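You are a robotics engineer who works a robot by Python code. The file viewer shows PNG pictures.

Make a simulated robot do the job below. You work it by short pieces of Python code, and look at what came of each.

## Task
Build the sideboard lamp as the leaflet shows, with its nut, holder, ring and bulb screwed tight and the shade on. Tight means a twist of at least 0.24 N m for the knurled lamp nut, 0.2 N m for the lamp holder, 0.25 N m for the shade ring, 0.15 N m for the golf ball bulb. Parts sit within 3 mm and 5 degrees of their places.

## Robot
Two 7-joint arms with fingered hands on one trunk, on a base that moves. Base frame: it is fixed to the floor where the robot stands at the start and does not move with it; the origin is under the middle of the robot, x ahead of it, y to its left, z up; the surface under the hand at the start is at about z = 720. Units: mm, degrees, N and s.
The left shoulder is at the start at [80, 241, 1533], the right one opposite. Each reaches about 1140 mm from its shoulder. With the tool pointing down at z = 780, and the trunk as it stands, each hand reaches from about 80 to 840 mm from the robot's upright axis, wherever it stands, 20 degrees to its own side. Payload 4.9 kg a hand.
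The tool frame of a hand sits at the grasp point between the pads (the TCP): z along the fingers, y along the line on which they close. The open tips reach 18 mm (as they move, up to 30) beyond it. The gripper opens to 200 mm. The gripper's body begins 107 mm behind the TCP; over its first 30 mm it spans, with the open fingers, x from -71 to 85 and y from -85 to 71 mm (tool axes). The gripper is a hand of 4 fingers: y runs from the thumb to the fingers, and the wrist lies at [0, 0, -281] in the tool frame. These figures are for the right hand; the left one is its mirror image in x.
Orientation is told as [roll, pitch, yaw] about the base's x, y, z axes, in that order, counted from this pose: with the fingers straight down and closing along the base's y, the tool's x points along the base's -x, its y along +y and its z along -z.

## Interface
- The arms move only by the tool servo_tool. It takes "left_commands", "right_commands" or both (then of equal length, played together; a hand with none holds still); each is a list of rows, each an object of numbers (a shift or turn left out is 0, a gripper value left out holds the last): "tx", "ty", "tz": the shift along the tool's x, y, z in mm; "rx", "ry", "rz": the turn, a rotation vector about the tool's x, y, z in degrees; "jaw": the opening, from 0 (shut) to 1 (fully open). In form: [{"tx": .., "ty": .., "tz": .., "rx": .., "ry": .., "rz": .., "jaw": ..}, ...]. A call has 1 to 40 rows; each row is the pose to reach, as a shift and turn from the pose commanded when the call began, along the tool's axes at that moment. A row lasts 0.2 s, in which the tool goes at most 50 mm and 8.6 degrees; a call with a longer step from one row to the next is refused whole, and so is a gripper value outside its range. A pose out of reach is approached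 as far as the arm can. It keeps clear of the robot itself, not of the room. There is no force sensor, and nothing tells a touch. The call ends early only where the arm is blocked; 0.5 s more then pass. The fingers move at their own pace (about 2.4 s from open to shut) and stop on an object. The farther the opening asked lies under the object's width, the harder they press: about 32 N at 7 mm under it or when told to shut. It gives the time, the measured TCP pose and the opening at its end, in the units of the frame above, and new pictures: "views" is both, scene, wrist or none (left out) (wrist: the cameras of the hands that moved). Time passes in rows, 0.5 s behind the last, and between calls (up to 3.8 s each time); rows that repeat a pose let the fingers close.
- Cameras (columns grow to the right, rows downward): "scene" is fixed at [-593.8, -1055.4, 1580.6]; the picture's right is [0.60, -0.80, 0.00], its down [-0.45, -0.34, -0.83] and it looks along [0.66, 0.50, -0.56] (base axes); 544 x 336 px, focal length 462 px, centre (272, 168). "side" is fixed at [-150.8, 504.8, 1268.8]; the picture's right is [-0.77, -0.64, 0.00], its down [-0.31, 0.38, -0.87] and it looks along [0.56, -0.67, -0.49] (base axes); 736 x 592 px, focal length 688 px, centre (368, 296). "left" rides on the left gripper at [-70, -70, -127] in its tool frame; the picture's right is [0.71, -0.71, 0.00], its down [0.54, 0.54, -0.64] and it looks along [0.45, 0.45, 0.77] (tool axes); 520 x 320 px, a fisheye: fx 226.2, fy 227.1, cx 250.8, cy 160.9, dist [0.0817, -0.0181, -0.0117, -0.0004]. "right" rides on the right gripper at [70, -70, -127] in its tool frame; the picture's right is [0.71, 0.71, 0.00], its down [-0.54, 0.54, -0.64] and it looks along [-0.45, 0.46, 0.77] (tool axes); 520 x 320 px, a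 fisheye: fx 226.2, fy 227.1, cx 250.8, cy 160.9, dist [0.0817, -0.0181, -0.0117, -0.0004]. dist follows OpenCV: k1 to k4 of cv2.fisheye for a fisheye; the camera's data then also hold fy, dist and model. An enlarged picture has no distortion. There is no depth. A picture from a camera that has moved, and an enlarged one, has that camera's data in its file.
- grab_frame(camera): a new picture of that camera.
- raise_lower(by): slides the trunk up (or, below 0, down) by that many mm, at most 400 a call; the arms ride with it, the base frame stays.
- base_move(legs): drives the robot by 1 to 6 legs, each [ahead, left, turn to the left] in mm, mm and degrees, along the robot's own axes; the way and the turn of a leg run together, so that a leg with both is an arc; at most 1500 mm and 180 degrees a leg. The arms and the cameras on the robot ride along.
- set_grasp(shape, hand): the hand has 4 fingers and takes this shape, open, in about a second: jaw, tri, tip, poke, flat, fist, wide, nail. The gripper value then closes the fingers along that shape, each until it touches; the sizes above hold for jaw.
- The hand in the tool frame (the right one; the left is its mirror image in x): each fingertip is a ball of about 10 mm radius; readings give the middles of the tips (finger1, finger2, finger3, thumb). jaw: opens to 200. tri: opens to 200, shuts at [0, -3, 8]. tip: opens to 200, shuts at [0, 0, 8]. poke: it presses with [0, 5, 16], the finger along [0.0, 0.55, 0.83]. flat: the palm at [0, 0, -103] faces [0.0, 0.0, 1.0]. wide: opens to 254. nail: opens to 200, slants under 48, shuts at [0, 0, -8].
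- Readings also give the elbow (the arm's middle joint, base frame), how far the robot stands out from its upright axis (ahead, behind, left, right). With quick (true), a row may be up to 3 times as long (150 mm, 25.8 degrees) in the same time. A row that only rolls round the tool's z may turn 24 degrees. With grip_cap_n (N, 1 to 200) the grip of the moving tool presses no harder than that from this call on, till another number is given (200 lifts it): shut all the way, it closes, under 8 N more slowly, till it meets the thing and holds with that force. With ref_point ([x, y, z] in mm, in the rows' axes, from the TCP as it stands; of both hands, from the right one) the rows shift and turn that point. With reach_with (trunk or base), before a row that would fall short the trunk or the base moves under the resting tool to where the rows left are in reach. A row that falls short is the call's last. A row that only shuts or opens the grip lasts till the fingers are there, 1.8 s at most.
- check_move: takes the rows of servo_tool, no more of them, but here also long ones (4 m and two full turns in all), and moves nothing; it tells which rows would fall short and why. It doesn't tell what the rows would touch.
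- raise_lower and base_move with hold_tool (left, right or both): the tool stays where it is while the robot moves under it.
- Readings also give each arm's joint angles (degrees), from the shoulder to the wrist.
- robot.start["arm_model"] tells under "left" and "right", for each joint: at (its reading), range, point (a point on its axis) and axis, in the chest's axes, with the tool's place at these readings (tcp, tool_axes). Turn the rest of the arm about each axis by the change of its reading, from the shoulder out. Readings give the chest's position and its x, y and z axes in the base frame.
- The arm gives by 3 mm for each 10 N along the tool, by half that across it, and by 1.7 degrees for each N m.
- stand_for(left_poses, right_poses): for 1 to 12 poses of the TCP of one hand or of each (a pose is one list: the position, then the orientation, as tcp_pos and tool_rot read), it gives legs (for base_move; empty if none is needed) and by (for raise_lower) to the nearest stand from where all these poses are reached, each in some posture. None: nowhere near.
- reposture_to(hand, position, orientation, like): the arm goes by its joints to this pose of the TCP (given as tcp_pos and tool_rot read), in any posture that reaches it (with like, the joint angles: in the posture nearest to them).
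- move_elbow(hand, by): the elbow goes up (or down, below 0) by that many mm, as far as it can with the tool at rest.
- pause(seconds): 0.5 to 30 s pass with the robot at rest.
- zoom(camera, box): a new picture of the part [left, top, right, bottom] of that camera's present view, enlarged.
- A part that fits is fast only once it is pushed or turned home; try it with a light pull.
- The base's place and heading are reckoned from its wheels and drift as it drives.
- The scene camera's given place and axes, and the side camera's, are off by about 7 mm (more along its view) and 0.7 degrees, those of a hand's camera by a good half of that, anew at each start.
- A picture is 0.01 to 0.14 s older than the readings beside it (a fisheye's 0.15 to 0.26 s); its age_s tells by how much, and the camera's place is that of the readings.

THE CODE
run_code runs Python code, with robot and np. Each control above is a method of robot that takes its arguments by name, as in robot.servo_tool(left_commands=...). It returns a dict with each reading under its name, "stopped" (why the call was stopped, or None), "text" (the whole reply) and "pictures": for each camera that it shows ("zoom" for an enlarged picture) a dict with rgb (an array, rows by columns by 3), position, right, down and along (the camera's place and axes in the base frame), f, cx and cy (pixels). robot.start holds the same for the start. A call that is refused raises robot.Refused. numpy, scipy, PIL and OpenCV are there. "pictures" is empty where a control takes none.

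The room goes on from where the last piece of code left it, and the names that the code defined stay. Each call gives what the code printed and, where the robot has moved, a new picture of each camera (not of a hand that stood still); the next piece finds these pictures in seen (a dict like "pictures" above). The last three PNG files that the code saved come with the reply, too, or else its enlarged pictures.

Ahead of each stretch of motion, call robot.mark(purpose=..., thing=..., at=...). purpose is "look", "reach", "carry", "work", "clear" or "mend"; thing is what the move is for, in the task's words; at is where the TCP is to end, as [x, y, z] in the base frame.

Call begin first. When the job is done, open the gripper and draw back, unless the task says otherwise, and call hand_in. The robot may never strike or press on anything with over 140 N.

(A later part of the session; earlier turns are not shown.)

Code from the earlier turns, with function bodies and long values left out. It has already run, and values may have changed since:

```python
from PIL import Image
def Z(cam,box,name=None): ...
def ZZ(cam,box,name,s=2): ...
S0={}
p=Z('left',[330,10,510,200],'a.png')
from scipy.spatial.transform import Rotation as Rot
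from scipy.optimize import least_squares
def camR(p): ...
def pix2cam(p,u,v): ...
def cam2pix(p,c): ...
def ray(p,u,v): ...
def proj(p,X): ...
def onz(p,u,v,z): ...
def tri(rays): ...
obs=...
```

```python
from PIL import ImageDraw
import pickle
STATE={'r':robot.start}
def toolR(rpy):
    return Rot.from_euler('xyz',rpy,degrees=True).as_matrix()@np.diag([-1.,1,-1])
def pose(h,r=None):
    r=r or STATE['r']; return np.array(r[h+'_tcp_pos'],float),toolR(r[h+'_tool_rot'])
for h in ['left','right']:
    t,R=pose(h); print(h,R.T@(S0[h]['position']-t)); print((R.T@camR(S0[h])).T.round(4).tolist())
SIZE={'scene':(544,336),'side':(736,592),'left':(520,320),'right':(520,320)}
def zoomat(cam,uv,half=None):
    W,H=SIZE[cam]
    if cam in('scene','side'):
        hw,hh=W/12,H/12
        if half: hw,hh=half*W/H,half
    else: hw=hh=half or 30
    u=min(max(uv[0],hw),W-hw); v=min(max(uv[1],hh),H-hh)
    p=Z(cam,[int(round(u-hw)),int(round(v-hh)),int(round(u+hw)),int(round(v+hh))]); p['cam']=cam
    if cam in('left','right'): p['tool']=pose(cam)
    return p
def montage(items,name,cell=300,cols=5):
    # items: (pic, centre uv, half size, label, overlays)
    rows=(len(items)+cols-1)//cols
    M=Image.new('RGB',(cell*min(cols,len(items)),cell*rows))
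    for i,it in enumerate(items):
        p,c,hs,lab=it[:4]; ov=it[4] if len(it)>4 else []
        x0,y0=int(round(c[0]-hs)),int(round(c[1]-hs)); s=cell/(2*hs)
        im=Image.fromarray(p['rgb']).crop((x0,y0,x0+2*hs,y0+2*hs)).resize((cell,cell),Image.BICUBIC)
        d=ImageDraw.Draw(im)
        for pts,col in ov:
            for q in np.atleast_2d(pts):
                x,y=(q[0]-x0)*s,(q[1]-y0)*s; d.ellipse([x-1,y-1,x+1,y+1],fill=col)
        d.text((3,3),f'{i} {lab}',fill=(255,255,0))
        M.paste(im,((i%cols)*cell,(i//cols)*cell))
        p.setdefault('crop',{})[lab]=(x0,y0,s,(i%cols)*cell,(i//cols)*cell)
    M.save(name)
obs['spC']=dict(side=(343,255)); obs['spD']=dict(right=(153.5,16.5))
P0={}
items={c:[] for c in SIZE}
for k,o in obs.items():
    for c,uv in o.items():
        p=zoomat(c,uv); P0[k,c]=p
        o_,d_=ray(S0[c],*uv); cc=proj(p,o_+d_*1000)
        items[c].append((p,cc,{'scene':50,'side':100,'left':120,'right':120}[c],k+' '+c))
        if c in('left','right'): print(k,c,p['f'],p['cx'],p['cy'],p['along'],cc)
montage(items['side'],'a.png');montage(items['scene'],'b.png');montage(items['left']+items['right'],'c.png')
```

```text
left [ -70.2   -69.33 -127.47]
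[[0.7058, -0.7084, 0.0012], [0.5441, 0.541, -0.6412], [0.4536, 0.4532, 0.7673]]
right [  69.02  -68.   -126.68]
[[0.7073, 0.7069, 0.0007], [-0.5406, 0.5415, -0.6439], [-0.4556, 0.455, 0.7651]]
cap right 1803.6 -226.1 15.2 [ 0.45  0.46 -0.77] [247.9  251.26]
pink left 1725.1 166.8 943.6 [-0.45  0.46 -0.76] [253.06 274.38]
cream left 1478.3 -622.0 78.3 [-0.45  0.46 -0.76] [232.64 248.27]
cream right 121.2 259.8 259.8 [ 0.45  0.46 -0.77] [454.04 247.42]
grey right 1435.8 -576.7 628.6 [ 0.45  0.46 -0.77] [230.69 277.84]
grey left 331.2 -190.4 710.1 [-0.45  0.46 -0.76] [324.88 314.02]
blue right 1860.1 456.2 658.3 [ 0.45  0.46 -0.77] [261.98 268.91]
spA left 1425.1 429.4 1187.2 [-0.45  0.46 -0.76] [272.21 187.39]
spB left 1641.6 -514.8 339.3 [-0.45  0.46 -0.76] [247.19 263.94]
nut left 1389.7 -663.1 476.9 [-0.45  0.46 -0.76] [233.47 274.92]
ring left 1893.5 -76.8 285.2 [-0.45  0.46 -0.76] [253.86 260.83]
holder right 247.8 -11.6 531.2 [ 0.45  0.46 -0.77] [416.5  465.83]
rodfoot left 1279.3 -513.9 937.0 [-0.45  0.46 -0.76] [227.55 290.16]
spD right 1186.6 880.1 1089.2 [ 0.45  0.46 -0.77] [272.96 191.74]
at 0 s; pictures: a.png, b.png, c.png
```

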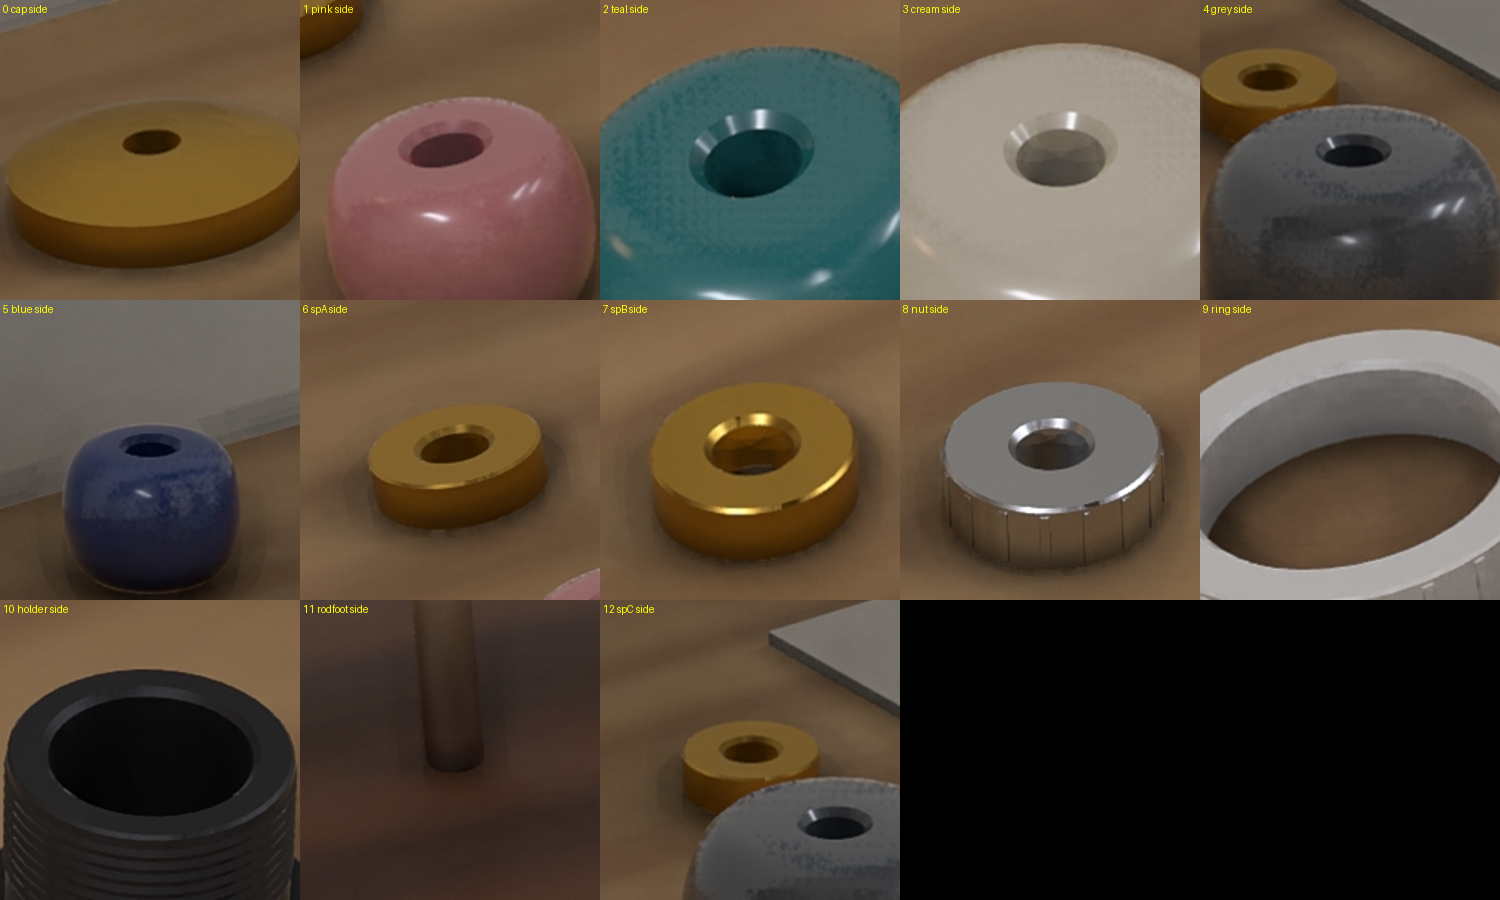

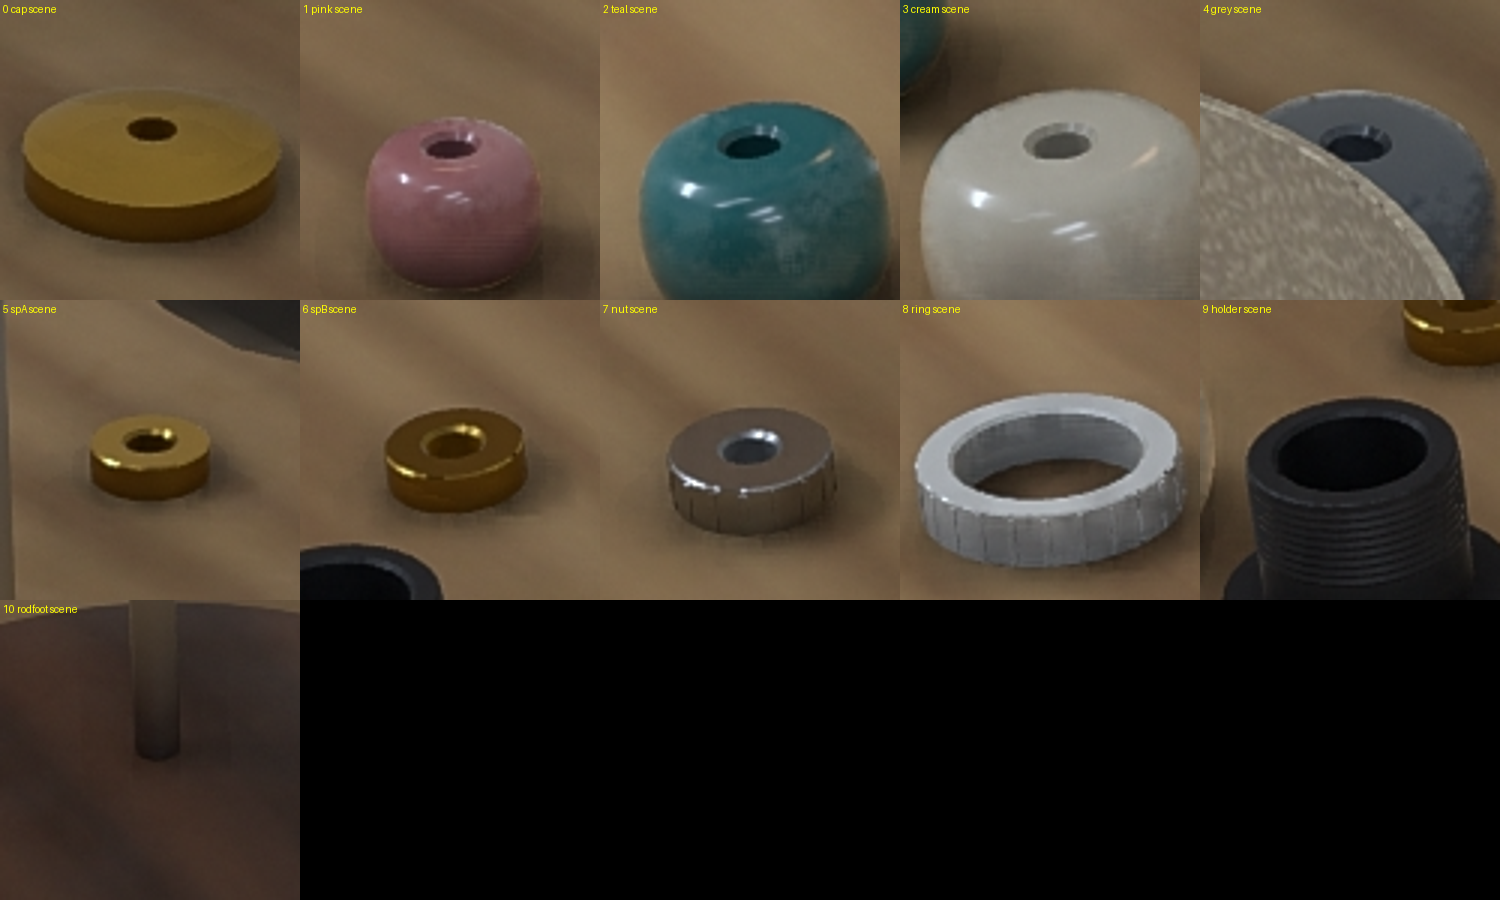

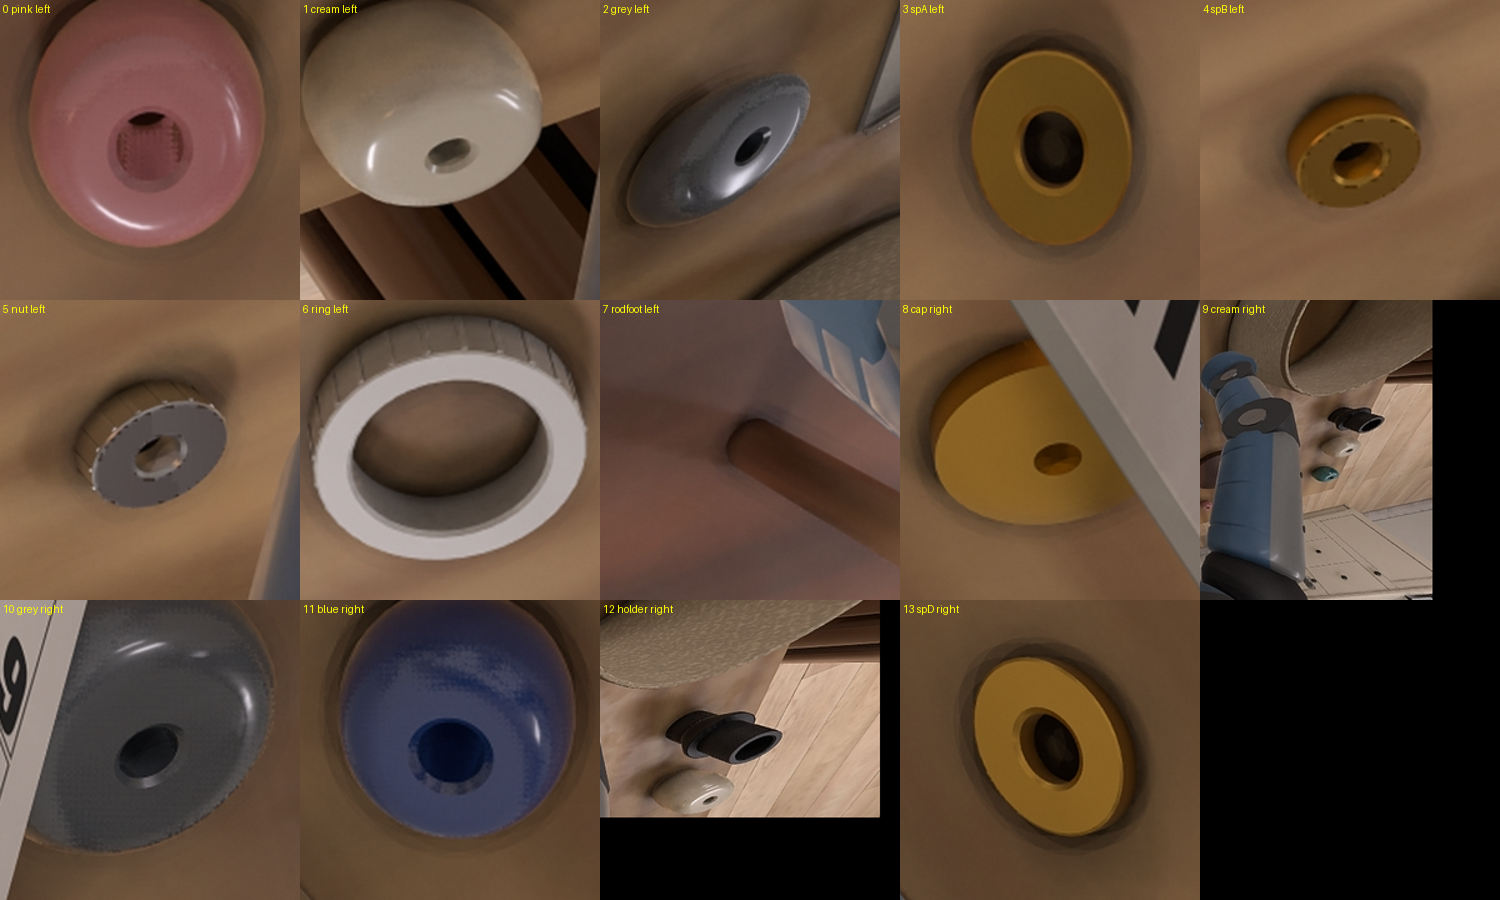

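```python
OBS=[]  # (name, pic, uv, sigma)
def frommont(p,lab,x,y):
    x0,y0,s,ox,oy=p['crop'][lab]; return np.array([x0+(x-ox)/s,y0+(y-oy)/s])
rd={'side':dict(cap=(151.5,142),pink=(445.5,144),teal=(752,153),cream=(1060.5,149),grey=(1353.5,150.5),blue=(150,446),spA=(454.5,444),spB=(752.5,444),nut=(1051.5,444),holder=(151,752),rodfoot=(455,756.5),spC=(750.5,749)),
'scene':dict(cap=(152,129),pink=(450,145),teal=(750,142),cream=(1057.5,141.5),grey=(1355.5,144.5),spA=(150.5,440),spB=(454,442),nut=(750.5,447),ring=(1047.5,454),holder=(1353,450),rodfoot=(157.5,750)),
'left':dict(pink=(150,149.5),cream=(448,155.5),grey=(752,146),spA=(1051,149),spB=(1361,163),nut=(160,455),ring=(449.5,456),rodfoot=(750,441)),
'right':dict(cap=(1057.5,459),grey=(148,755),blue=(450.5,757),holder=(756,746),spD=(1051,747))}
for c,d in rd.items():
    for k,xy in d.items():
        p=P0[k,c]; OBS.append((k,p,frommont(p,k+' '+c,*xy),2.0 if k=='rodfoot' else 1.0))
F={}
F['s1']=zoomat('side',(383,85),50); F['s2']=zoomat('side',(80,150),70);F['sc']=zoomat('scene',(357,88),30)
for k,n in zip(F,'abc'):
    im=Image.fromarray(F[k]['rgb']); im.resize((im.width*2,im.height*2),Image.BICUBIC).save(n+'.png')
```

```text
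at 0 s; pictures: a.png, b.png, c.png
```

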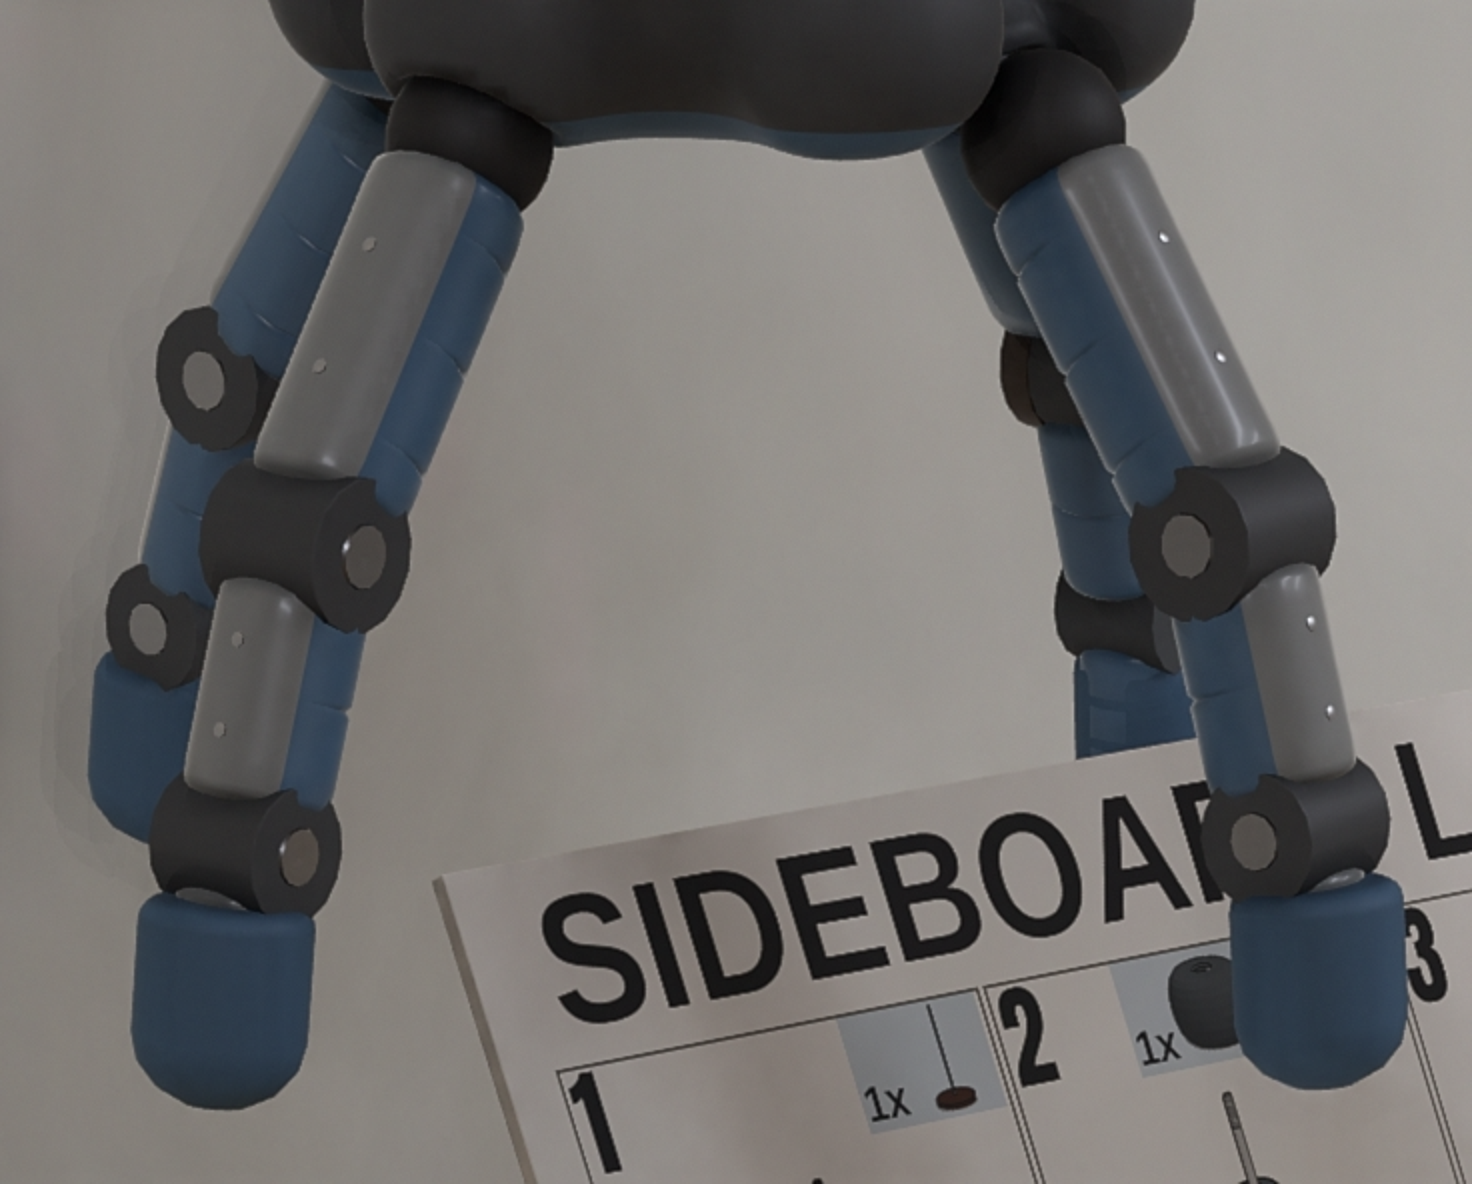

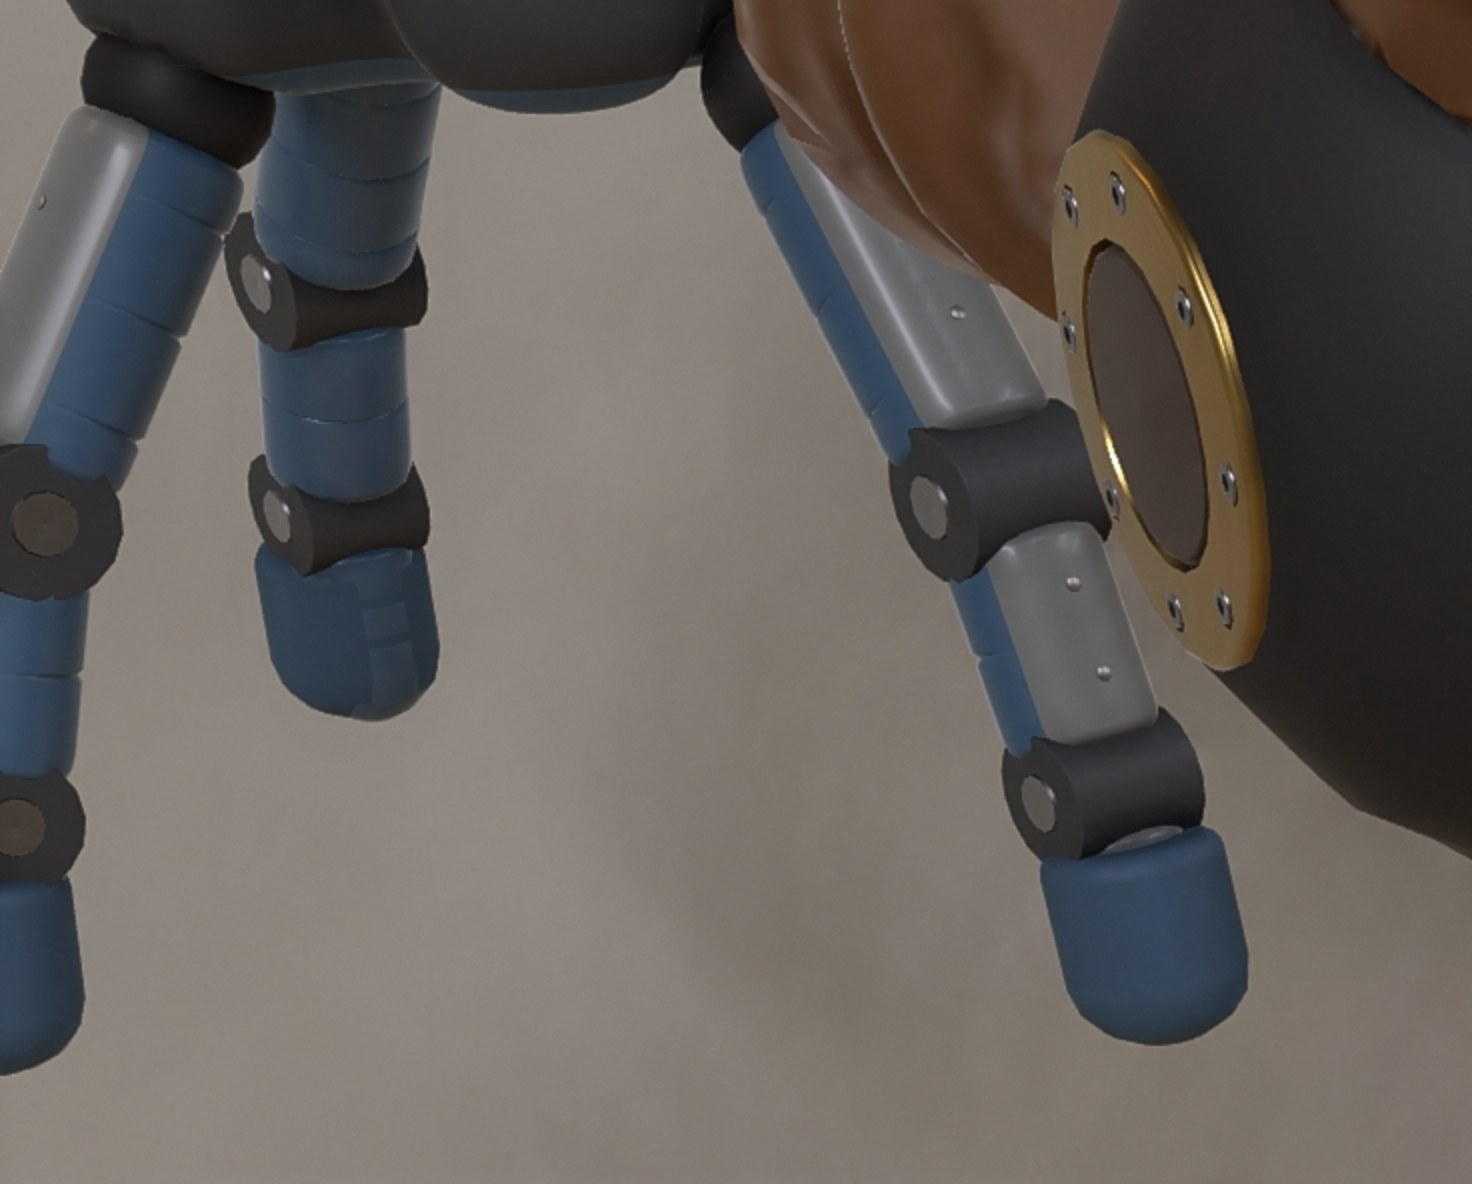

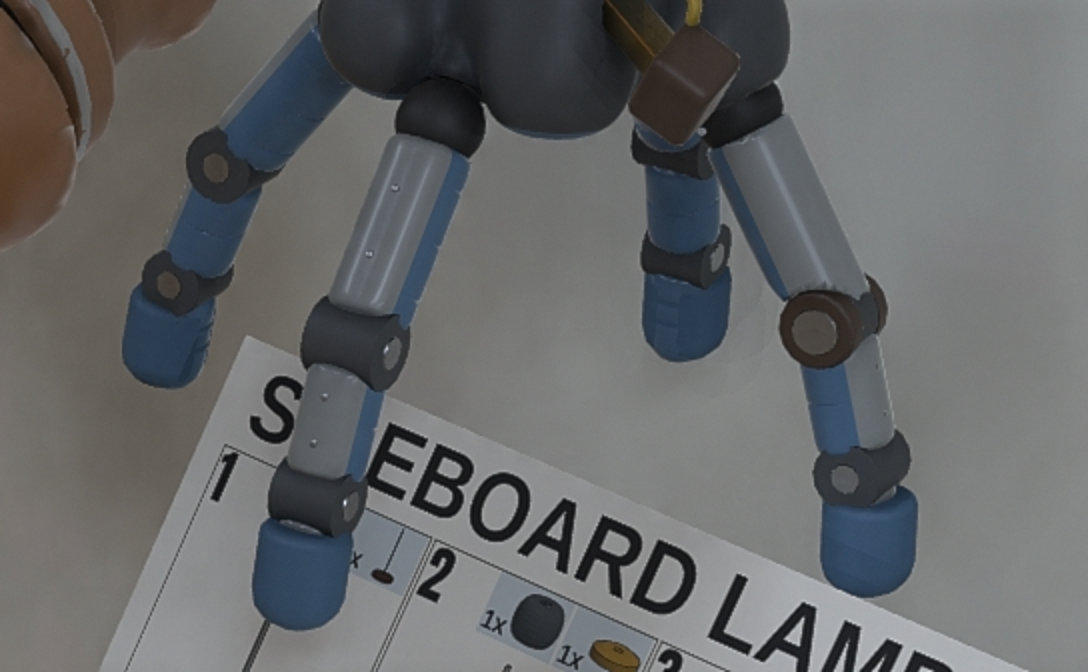

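```python
fo={'left':[('f1d',(331,118)),('f1m',(256,256)),('thd',(1183,115)),('f2d',(472,684)),('f2m',(452,797)),('f3d',(1040,680)),('f3m',(1062,790))],
'right':[('thd',(320,143)),('f1d',(1195,148)),('f1m',(1279,302)),('f3d',(475,700)),('f3m',(457,815)),('f2d',(1040,700)),('f2m',(1058,810))]}
it=[];FP={}
for h in fo:
    for k,uv in fo[h]:
        uv=np.array(uv)/3;p=zoomat(h,uv,25);o_,d_=ray(S0[h],*uv); FP[h,k]=p
        it.append((p,proj(p,o_+d_*1000),150,h+k))
montage(it,'a.png')
```

```text
at 0 s; pictures: a.png
```

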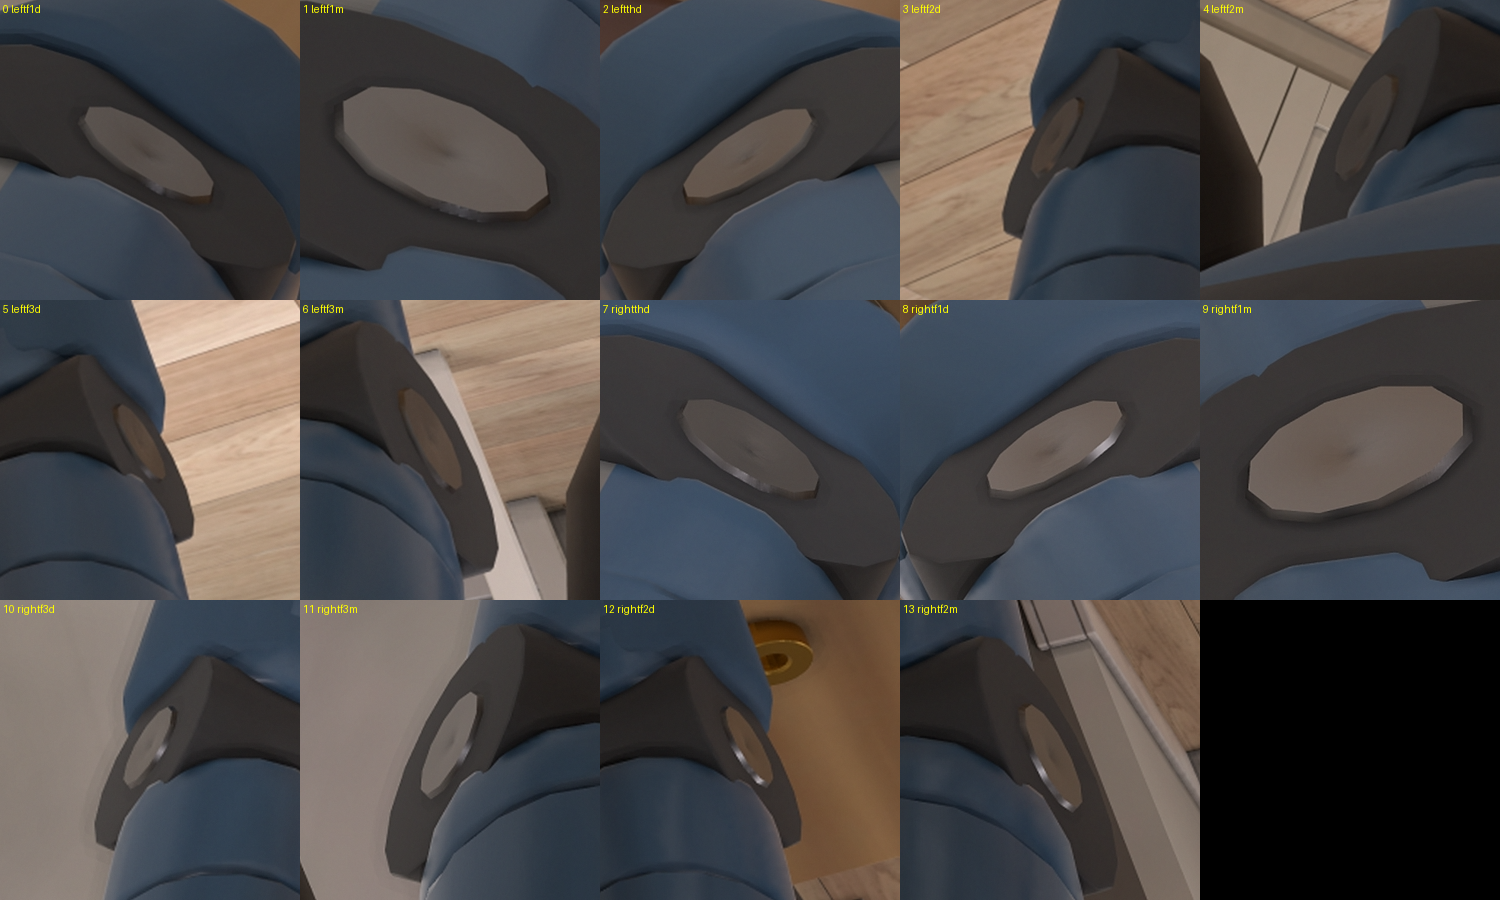

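```python
FOBS=[] # (hand, toolpose, finger dir(tool xy), face dir, kind, pic, uv, sigma_mm)
def addF(h,fd,face,kind,p,uv,sg=0.3): FOBS.append((h,pose(h),np.array(fd,float),np.array(face,float),kind,p,np.array(uv,float),sg))
cen=[(148,150),(440,148),(749,151),(1056,138),(1365,130),(141,441),(433,439),(751,443),(1052,445),(1359,448),(147,746),(448,745),(750,745),(1054,755)]
i=0
for h in fo:
    sx=1 if h=='right' else -1
    for k,_ in fo[h]:
        fd,face={'f1':((sx,0),(0,-1)),'f3':((-sx,0),(0,-1)),'f2':((0,1),(sx,0)),'th':((0,-1),(sx,0))}[k[:2]]
        addF(h,fd,face,k[2],FP[h,k],frommont(FP[h,k],h+k,*cen[i])); i+=1
def a2(h,fd,face,kind,k,xy,sg=0.3): addF(h,fd,face,kind,F[k],np.array(xy)/2,sg)
a2('right',(0,1),(1,0),'m','s1',(364,556));a2('right',(0,1),(1,0),'d','s1',(299,857))
a2('right',(1,0),(0,1),'m','s1',(1186,546));a2('right',(1,0),(0,1),'d','s1',(1254,841))
a2('right',(-1,0),(0,1),'m','s1',(203,380));a2('right',(-1,0),(0,1),'d','s1',(148,629))
a2('left',(0,1),(1,0),'m','s2',(45,524));a2('left',(0,1),(1,0),'d','s2',(17,828))
a2('left',(1,0),(0,1),'m','s2',(928,507));a2('left',(1,0),(0,1),'d','s2',(1038,803))
a2('left',(-1,0),(0,1),'m','s2',(255,283));a2('left',(-1,0),(0,1),'d','s2',(276,516))
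a2('right',(0,1),(1,0),'m','sc',(214,168),.5);a2('right',(0,1),(1,0),'d','sc',(168,285),.5)
a2('right',(1,0),(0,-1),'m','sc',(392,351),.5);a2('right',(1,0),(0,-1),'d','sc',(352,505),.5)
a2('right',(-1,0),(0,-1),'d','sc',(718,255),.5);a2('right',(0,-1),(1,0),'d','sc',(843,479),.5)
for h,fd,k,xy in [('right',(0,1),'s1',(222,1037)),('right',(1,0),'s1',(1320,1015)),('left',(1,0),'s2',(1153,968)),('right',(1,0),'sc',(301,590)),('right',(0,-1),'sc',(868,557)),('right',(0,1),'sc',(166,351))]:
    a2(h,fd,(0,0),'t',k,xy,1.0)
MOUNT={'left':(np.array([-70,-70,-127.]),None),'right':(np.array([70,-70,-127.]),None)}
for h in MOUNT:
    t,R=pose(h); MOUNT[h]=(MOUNT[h][0],R.T@camR(S0[h]))
CAL={c:np.zeros(6) for c in SIZE}
def rv(v): return Rot.from_rotvec(np.radians(v)).as_matrix()
def key(tp): return tuple(np.round(tp[0],1))
DP={}
def truepose(tp,dp=None):
    dp=DP if dp is None else dp
    d=dp.get(key(tp))
    return tp if d is None else (tp[0]+d[:3],rv(d[3:])@tp[1])
def campose(p,cal=None,dp=None):
    cal=cal or CAL; c=p['cam']; d=cal[c]
    if c in('scene','side'): return np.array(p['position'])+d[:3],camR(S0[c])@rv(d[3:])
    t,R=truepose(p['tool'],dp); return t+R@(MOUNT[c][0]+d[:3]),R@MOUNT[c][1]@rv(d[3:])
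def cproj(p,X):
    o,R=campose(p); return cam2pix(p,(np.asarray(X,float)-o)@R)
def cray(p,uv):
    o,R=campose(p); return o,R@pix2cam(p,*uv)
def conz(p,uv,z):
    o,d=cray(p,uv); return o+d*(z-o[2])/d[2]
for c in S0:
    S0[c]['cam']=c
    if c in MOUNT: S0[c]['tool']=pose(c)
PT={}; ZPRI={}; FPAR=np.array([108,-20,11,98,-60,12.])
EXTRA=[]
def BA(verbose=True):
    global FPAR
    names=sorted({o[0] for o in OBS})
    for n in names:
        if n not in PT:
            rs=[cray(o[1],o[2]) for o in OBS if o[0]==n]
            PT[n]=tri(rs)[0] if len(rs)>1 else rs[0][0]+rs[0][1]*(728-rs[0][0][2])/rs[0][1][2]
    keys=sorted({key(o[1]['tool']) for o in OBS if 'tool' in o[1]}|{key(f[1]) for f in FOBS})
    cams=list(SIZE)
    x0=np.concatenate([np.concatenate([CAL[c] for c in cams]),FPAR,np.concatenate([PT[n] for n in names]),np.concatenate([DP.get(k,np.zeros(6)) for k in keys])])
    dirs=[pix2cam(o[1],*o[2]) for o in OBS]; fd=[pix2cam(f[5],*f[6]) for f in FOBS]
    def unpack(x):
        cal={c:x[6*i:6*i+6] for i,c in enumerate(cams)}; fp=x[24:30]
        pts={n:x[30+3*i:33+3*i] for i,n in enumerate(names)}; b=30+3*len(names)
        dp={k:x[b+6*i:b+6*i+6] for i,k in enumerate(keys)}; return cal,fp,pts,dp
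    def perp(v,d):
        a=np.array([d[2],0,-d[0]]);a/=np.hypot(a[0],a[2]);b=np.array([d[1]*a[2],d[2]*a[0]-d[0]*a[2],-d[1]*a[0]]); return np.array([v@a,v@b])
    def res(x,rep=False):
        cal,fp,pts,dp=unpack(x); r=[]; cache={}
        def cp(p):
            k=(p['cam'],key(p['tool']) if 'tool' in p else 0)
            if k not in cache: cache[k]=campose(p,cal,dp)
            return cache[k]
        for o,d in zip(OBS,dirs):
            c,R=cp(o[1]); v=(pts[o[0]]-c)@R; e=perp(v,d)
            sg=o[3]*(0.12+np.linalg.norm(v)*0.00018)
            r.append(e/sg)
            if rep and np.linalg.norm(e/sg)>2: print('  obs',o[0],o[1]['cam'],e)
        for f,d in zip(FOBS,fd):
            h,tp,a,b,kind,p,uv,sg=f
            rr,z,w={'d':fp[:3],'m':fp[3:],'t':(110,8,0)}[kind]
            t,R=truepose(tp,dp); X=t+R@np.r_[a*rr+b*w,z]
            c,Rc=cp(p); e=perp((X-c)@Rc,d); r.append(e/sg)
            if rep and np.linalg.norm(e/sg)>2: print('  fing',h,a,kind,p['cam'],e)
        for c in cams: r.append(cal[c]/(np.array([7,7,7,.7,.7,.7])*(1 if c in('scene','side') else .6)))
        for k in keys: r.append(dp[k]/np.array([.4,.4,.4,.08,.08,.08]))
        for n,(z,s) in ZPRI.items():
            if n in pts: r.append([(pts[n][2]-z)/s])
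        for fn in EXTRA: r.append(np.atleast_1d(fn(pts)))
        return np.concatenate(r)
    s=least_squares(res,x0,loss='soft_l1',f_scale=2)
    cal,FPAR,pts,dp=unpack(s.x); CAL.update(cal);PT.update(pts);DP.update(dp)
    C=np.linalg.pinv(s.jac.T@s.jac); sd=np.sqrt(np.diag(C))
    if verbose:
        res(s.x,True); print('rms',np.sqrt(np.mean(s.fun**2)),'fp',FPAR)
        for i,c in enumerate(cams): print(c,CAL[c],sd[6*i:6*i+6])
        for i,n in enumerate(names): print(n,PT[n],sd[30+3*i:33+3*i])
EXTRA.append(lambda P:np.array([P['spA'][2]-P['spB'][2],P['spC'][2]-P['spB'][2],P['spD'][2]-P['spB'][2]])/0.2)
BA()
```

```text
fing right [ 0. -1.] t scene [-2.28 -0.1 ]
rms 0.563505770651477 fp [106.3  -18.17  10.25  92.99 -57.44  11.07]
scene [ 0.28 -4.95  0.83  0.63 -0.01 -0.35] [2.41 1.92 1.88 0.06 0.07 0.06]
side [-4.37  0.72 -0.24  0.32 -0.2  -0.5 ] [1.51 1.12 1.24 0.06 0.07 0.05]
left [ 2.1   3.94  3.95 -0.17  0.13  0.35] [0.32 0.33 0.55 0.1  0.08 0.06]
right [-1.5  -0.02  9.09 -0.05 -0.06  0.09] [0.3  0.31 0.55 0.08 0.08 0.06]
blue [ 712.25 -431.19  749.45] [0.54 0.53 0.78]
cap [ 733.69 -154.93  732.52] [0.52 0.54 0.7 ]
cream [263.6   74.82 761.27] [0.84 0.65 0.79]
grey [ 527.44 -274.71  761.38] [0.45 0.5  0.64]
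holder [250.26 -28.37 783.18] [0.75 0.68 0.77]
nut [361.61 -17.23 730.48] [0.68 0.57 0.73]
pink [633.3   92.67 749.38] [0.53 0.54 0.73]
ring [452.57 178.17 731.93] [0.74 0.69 0.88]
rodfoot [536.76 -58.16 745.46] [0.6  0.58 0.8 ]
spA [733.08  65.98 728.66] [0.58 0.55 0.73]
spB [363.96  68.05 728.7 ] [0.74 0.61 0.73]
spC [ 606.46 -339.9   728.7 ] [1.07 1.25 0.76]
spD [ 670.38 -625.62  728.7 ] [0.69 0.79 0.76]
teal [297.01 188.94 756.48] [0.91 0.72 0.9 ]
at 0 s; pictures: none, as the robot has not moved
```

```python
def zX(cam,X,half=None):
    q=dict(S0[cam]); 
    if cam in MOUNT: q['tool']=pose(cam)
    return zoomat(cam,cproj(q,X),half)
G={}
G['rt']=Z('left',[462,140,500,180]);G['rt']['cam']='left';G['rt']['tool']=pose('left')
print({k:v for k,v in G['rt'].items() if k in('f','cx','cy')})
Image.fromarray(G['rt']['rgb']).save('a.png')
for c,n in (('side','b.png'),('scene','c.png')):
    im=Image.fromarray(S0[c]['rgb']); im.resize((im.width*2,im.height*2),Image.BICUBIC).save(n)
print([cproj(G['rt'],[536.8,-58.2,z]) for z in (1000,1020,1030,1040)])
```

```text
{'f': 1032.0, 'cx': -1277.9, 'cy': 266.3}
[array([174.64, 224.81]), array([356.93, 328.63]), array([466.32, 390.93]), array([591.34, 462.13])]
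at 0 s; pictures: a.png, b.png, c.png
```

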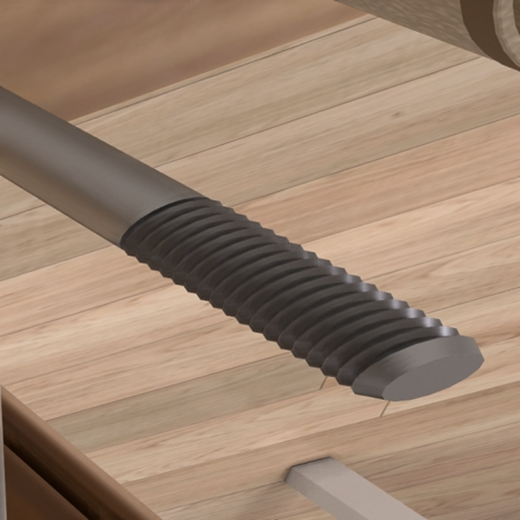

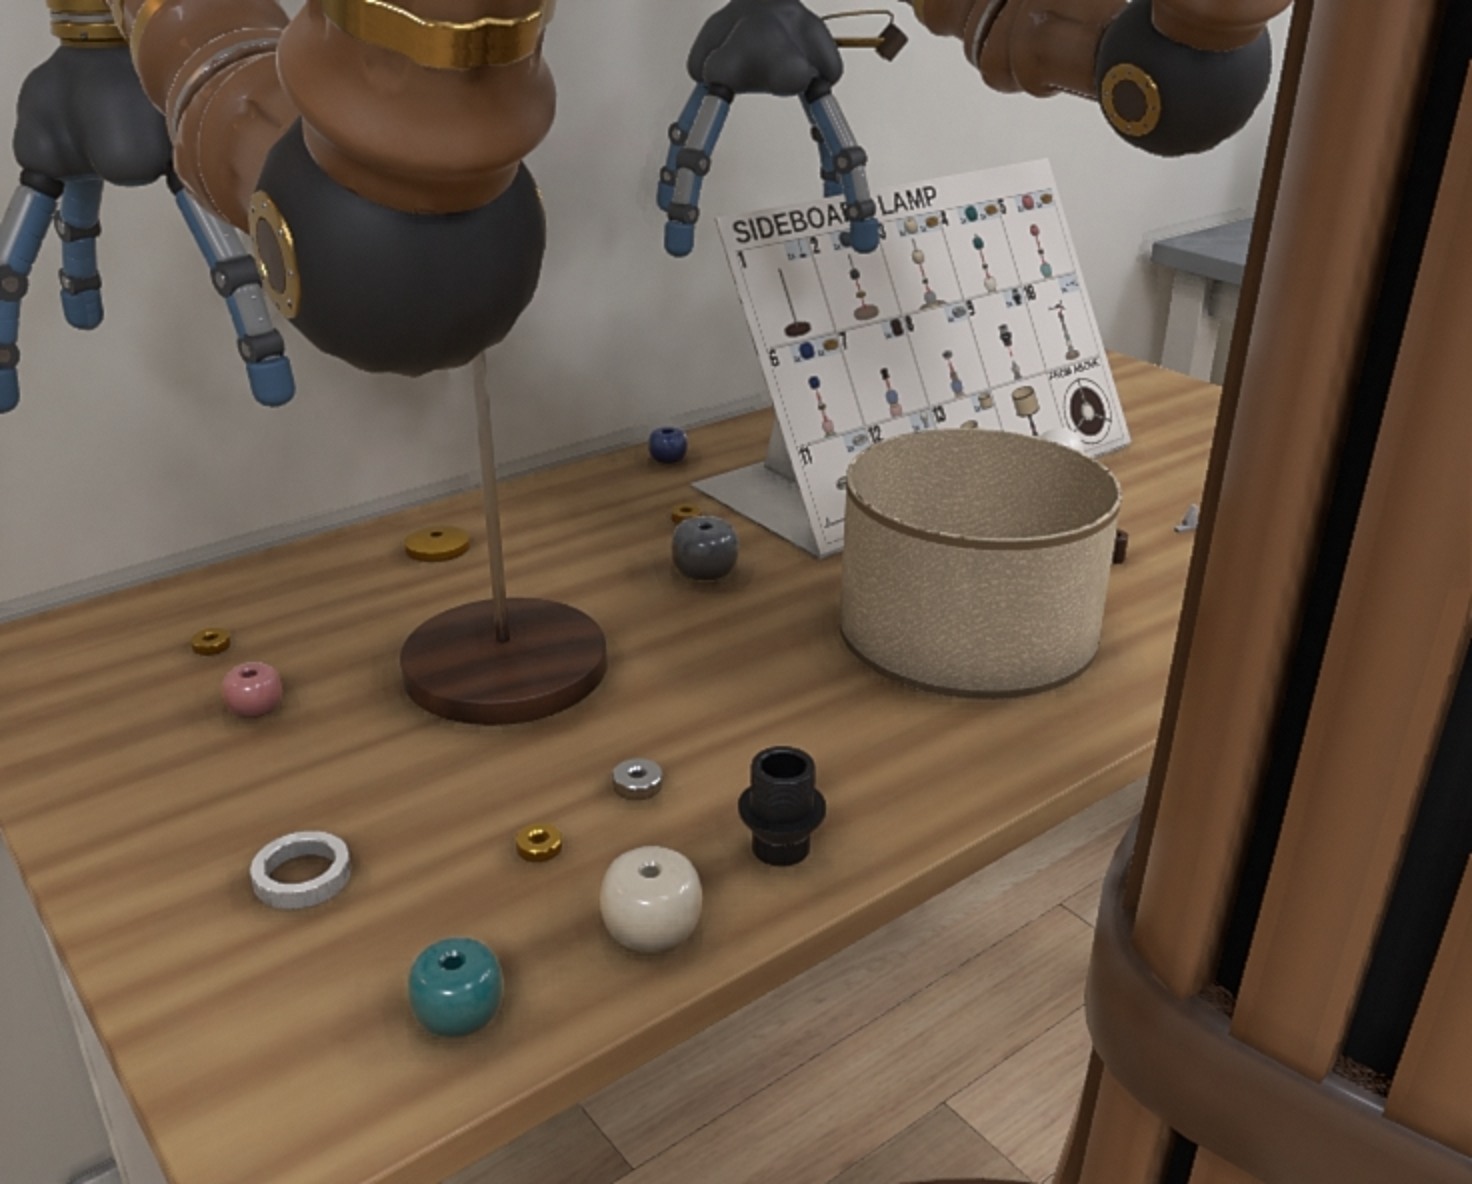

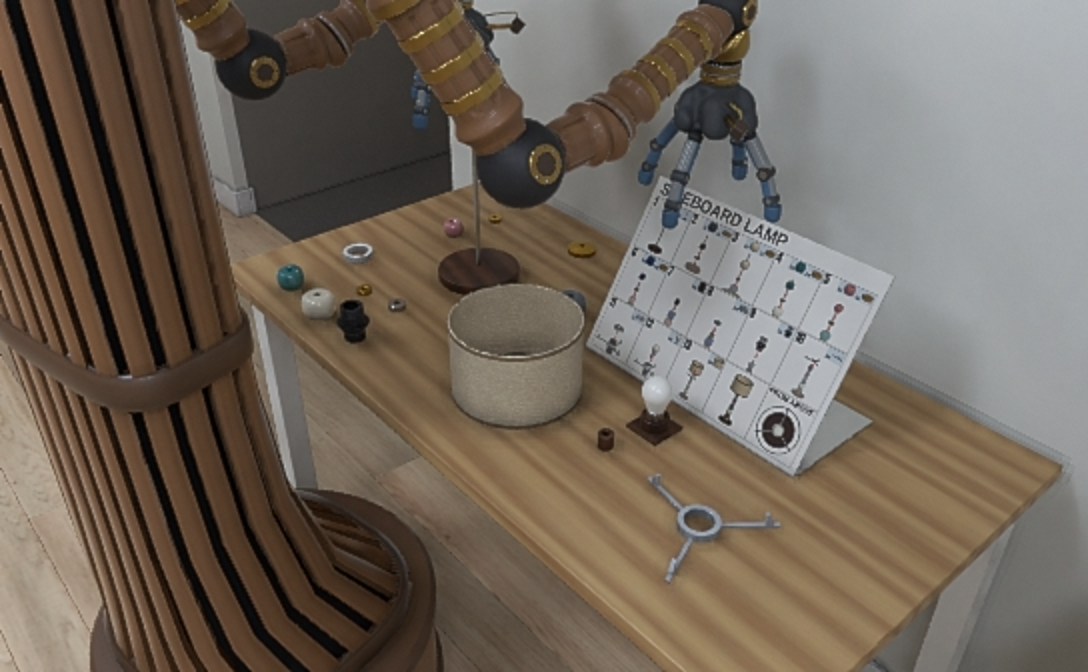

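```python
TZ=720.6
sd,sc=S0['side'],S0['scene']
h2=lambda *a:np.array(a)/2
print('back edge',[conz(sd,h2(*q),TZ) for q in [(0,622),(400,507),(770,408)]],conz(sc,h2(1062,466),TZ))
print('front edge',[conz(sd,h2(*q),TZ) for q in [(300,1160),(1150,740)]],conz(sc,h2(234,266),TZ),conz(sc,h2(700,672),TZ))
print('leaf TL',tri([cray(sd,h2(717,215)),cray(sc,h2(658,176))]))
print('leaf TR',tri([cray(sd,h2(1049,158)),cray(sc,h2(895,277))]))
print('leaf BL',tri([cray(sd,h2(820,556)),cray(sc,h2(586,347))]))
print('leaf BR',tri([cray(sd,h2(1131,444)),cray(sc,h2(796,474))]))
print('foot',conz(sd,h2(692,487),TZ+2),conz(sc,h2(873,423),TZ+2), 'strut',conz(sd,h2(765,466),TZ+2))
print('shade',tri([cray(sd,h2(983,484)),cray(sc,h2(516,321))]))
G['sl']=zoomat('scene',(312,208),28); G['ca']=zoomat('scene',(355,262),30); G['ho']=zoomat('side',(391,402))
for k,n in (('sl','a'),('ca','b'),('ho','c')):
    im=Image.fromarray(G[k]['rgb']); im.resize((im.width*2,im.height*2),Image.BICUBIC).save(n+'.png')
```

```text
back edge [array([892.09, 154.28, 720.6 ]), array([ 823.53, -184.33,  720.6 ]), array([ 720.67, -605.69,  720.6 ])] [  625.75 -1051.87   720.6 ]
front edge [array([281.4 , 298.37, 720.6 ]), array([ 126.29, -284.26,  720.6 ])] [279.77 335.23 720.6 ] [  20.59 -814.34  720.6 ]
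leaf TL (array([ 605.85, -383.72,  986.47]), [1.6, 1.6])
leaf TR (array([ 517.74, -796.25,  984.62]), [0.2, 0.2])
leaf BL (array([ 463.21, -353.92,  722.31]), [1.5, 1.5])
leaf BR (array([ 374.39, -764.78,  724.8 ]), [2.9, 2.9])
foot [ 644.57 -391.01  722.6 ] [ 555.12 -806.93  722.6 ] strut [ 622.96 -475.48  722.6 ]
shade (array([ 302.97, -334.32,  845.52]), [0.2, 0.2])
at 0 s; pictures: a.png, b.png, c.png
```

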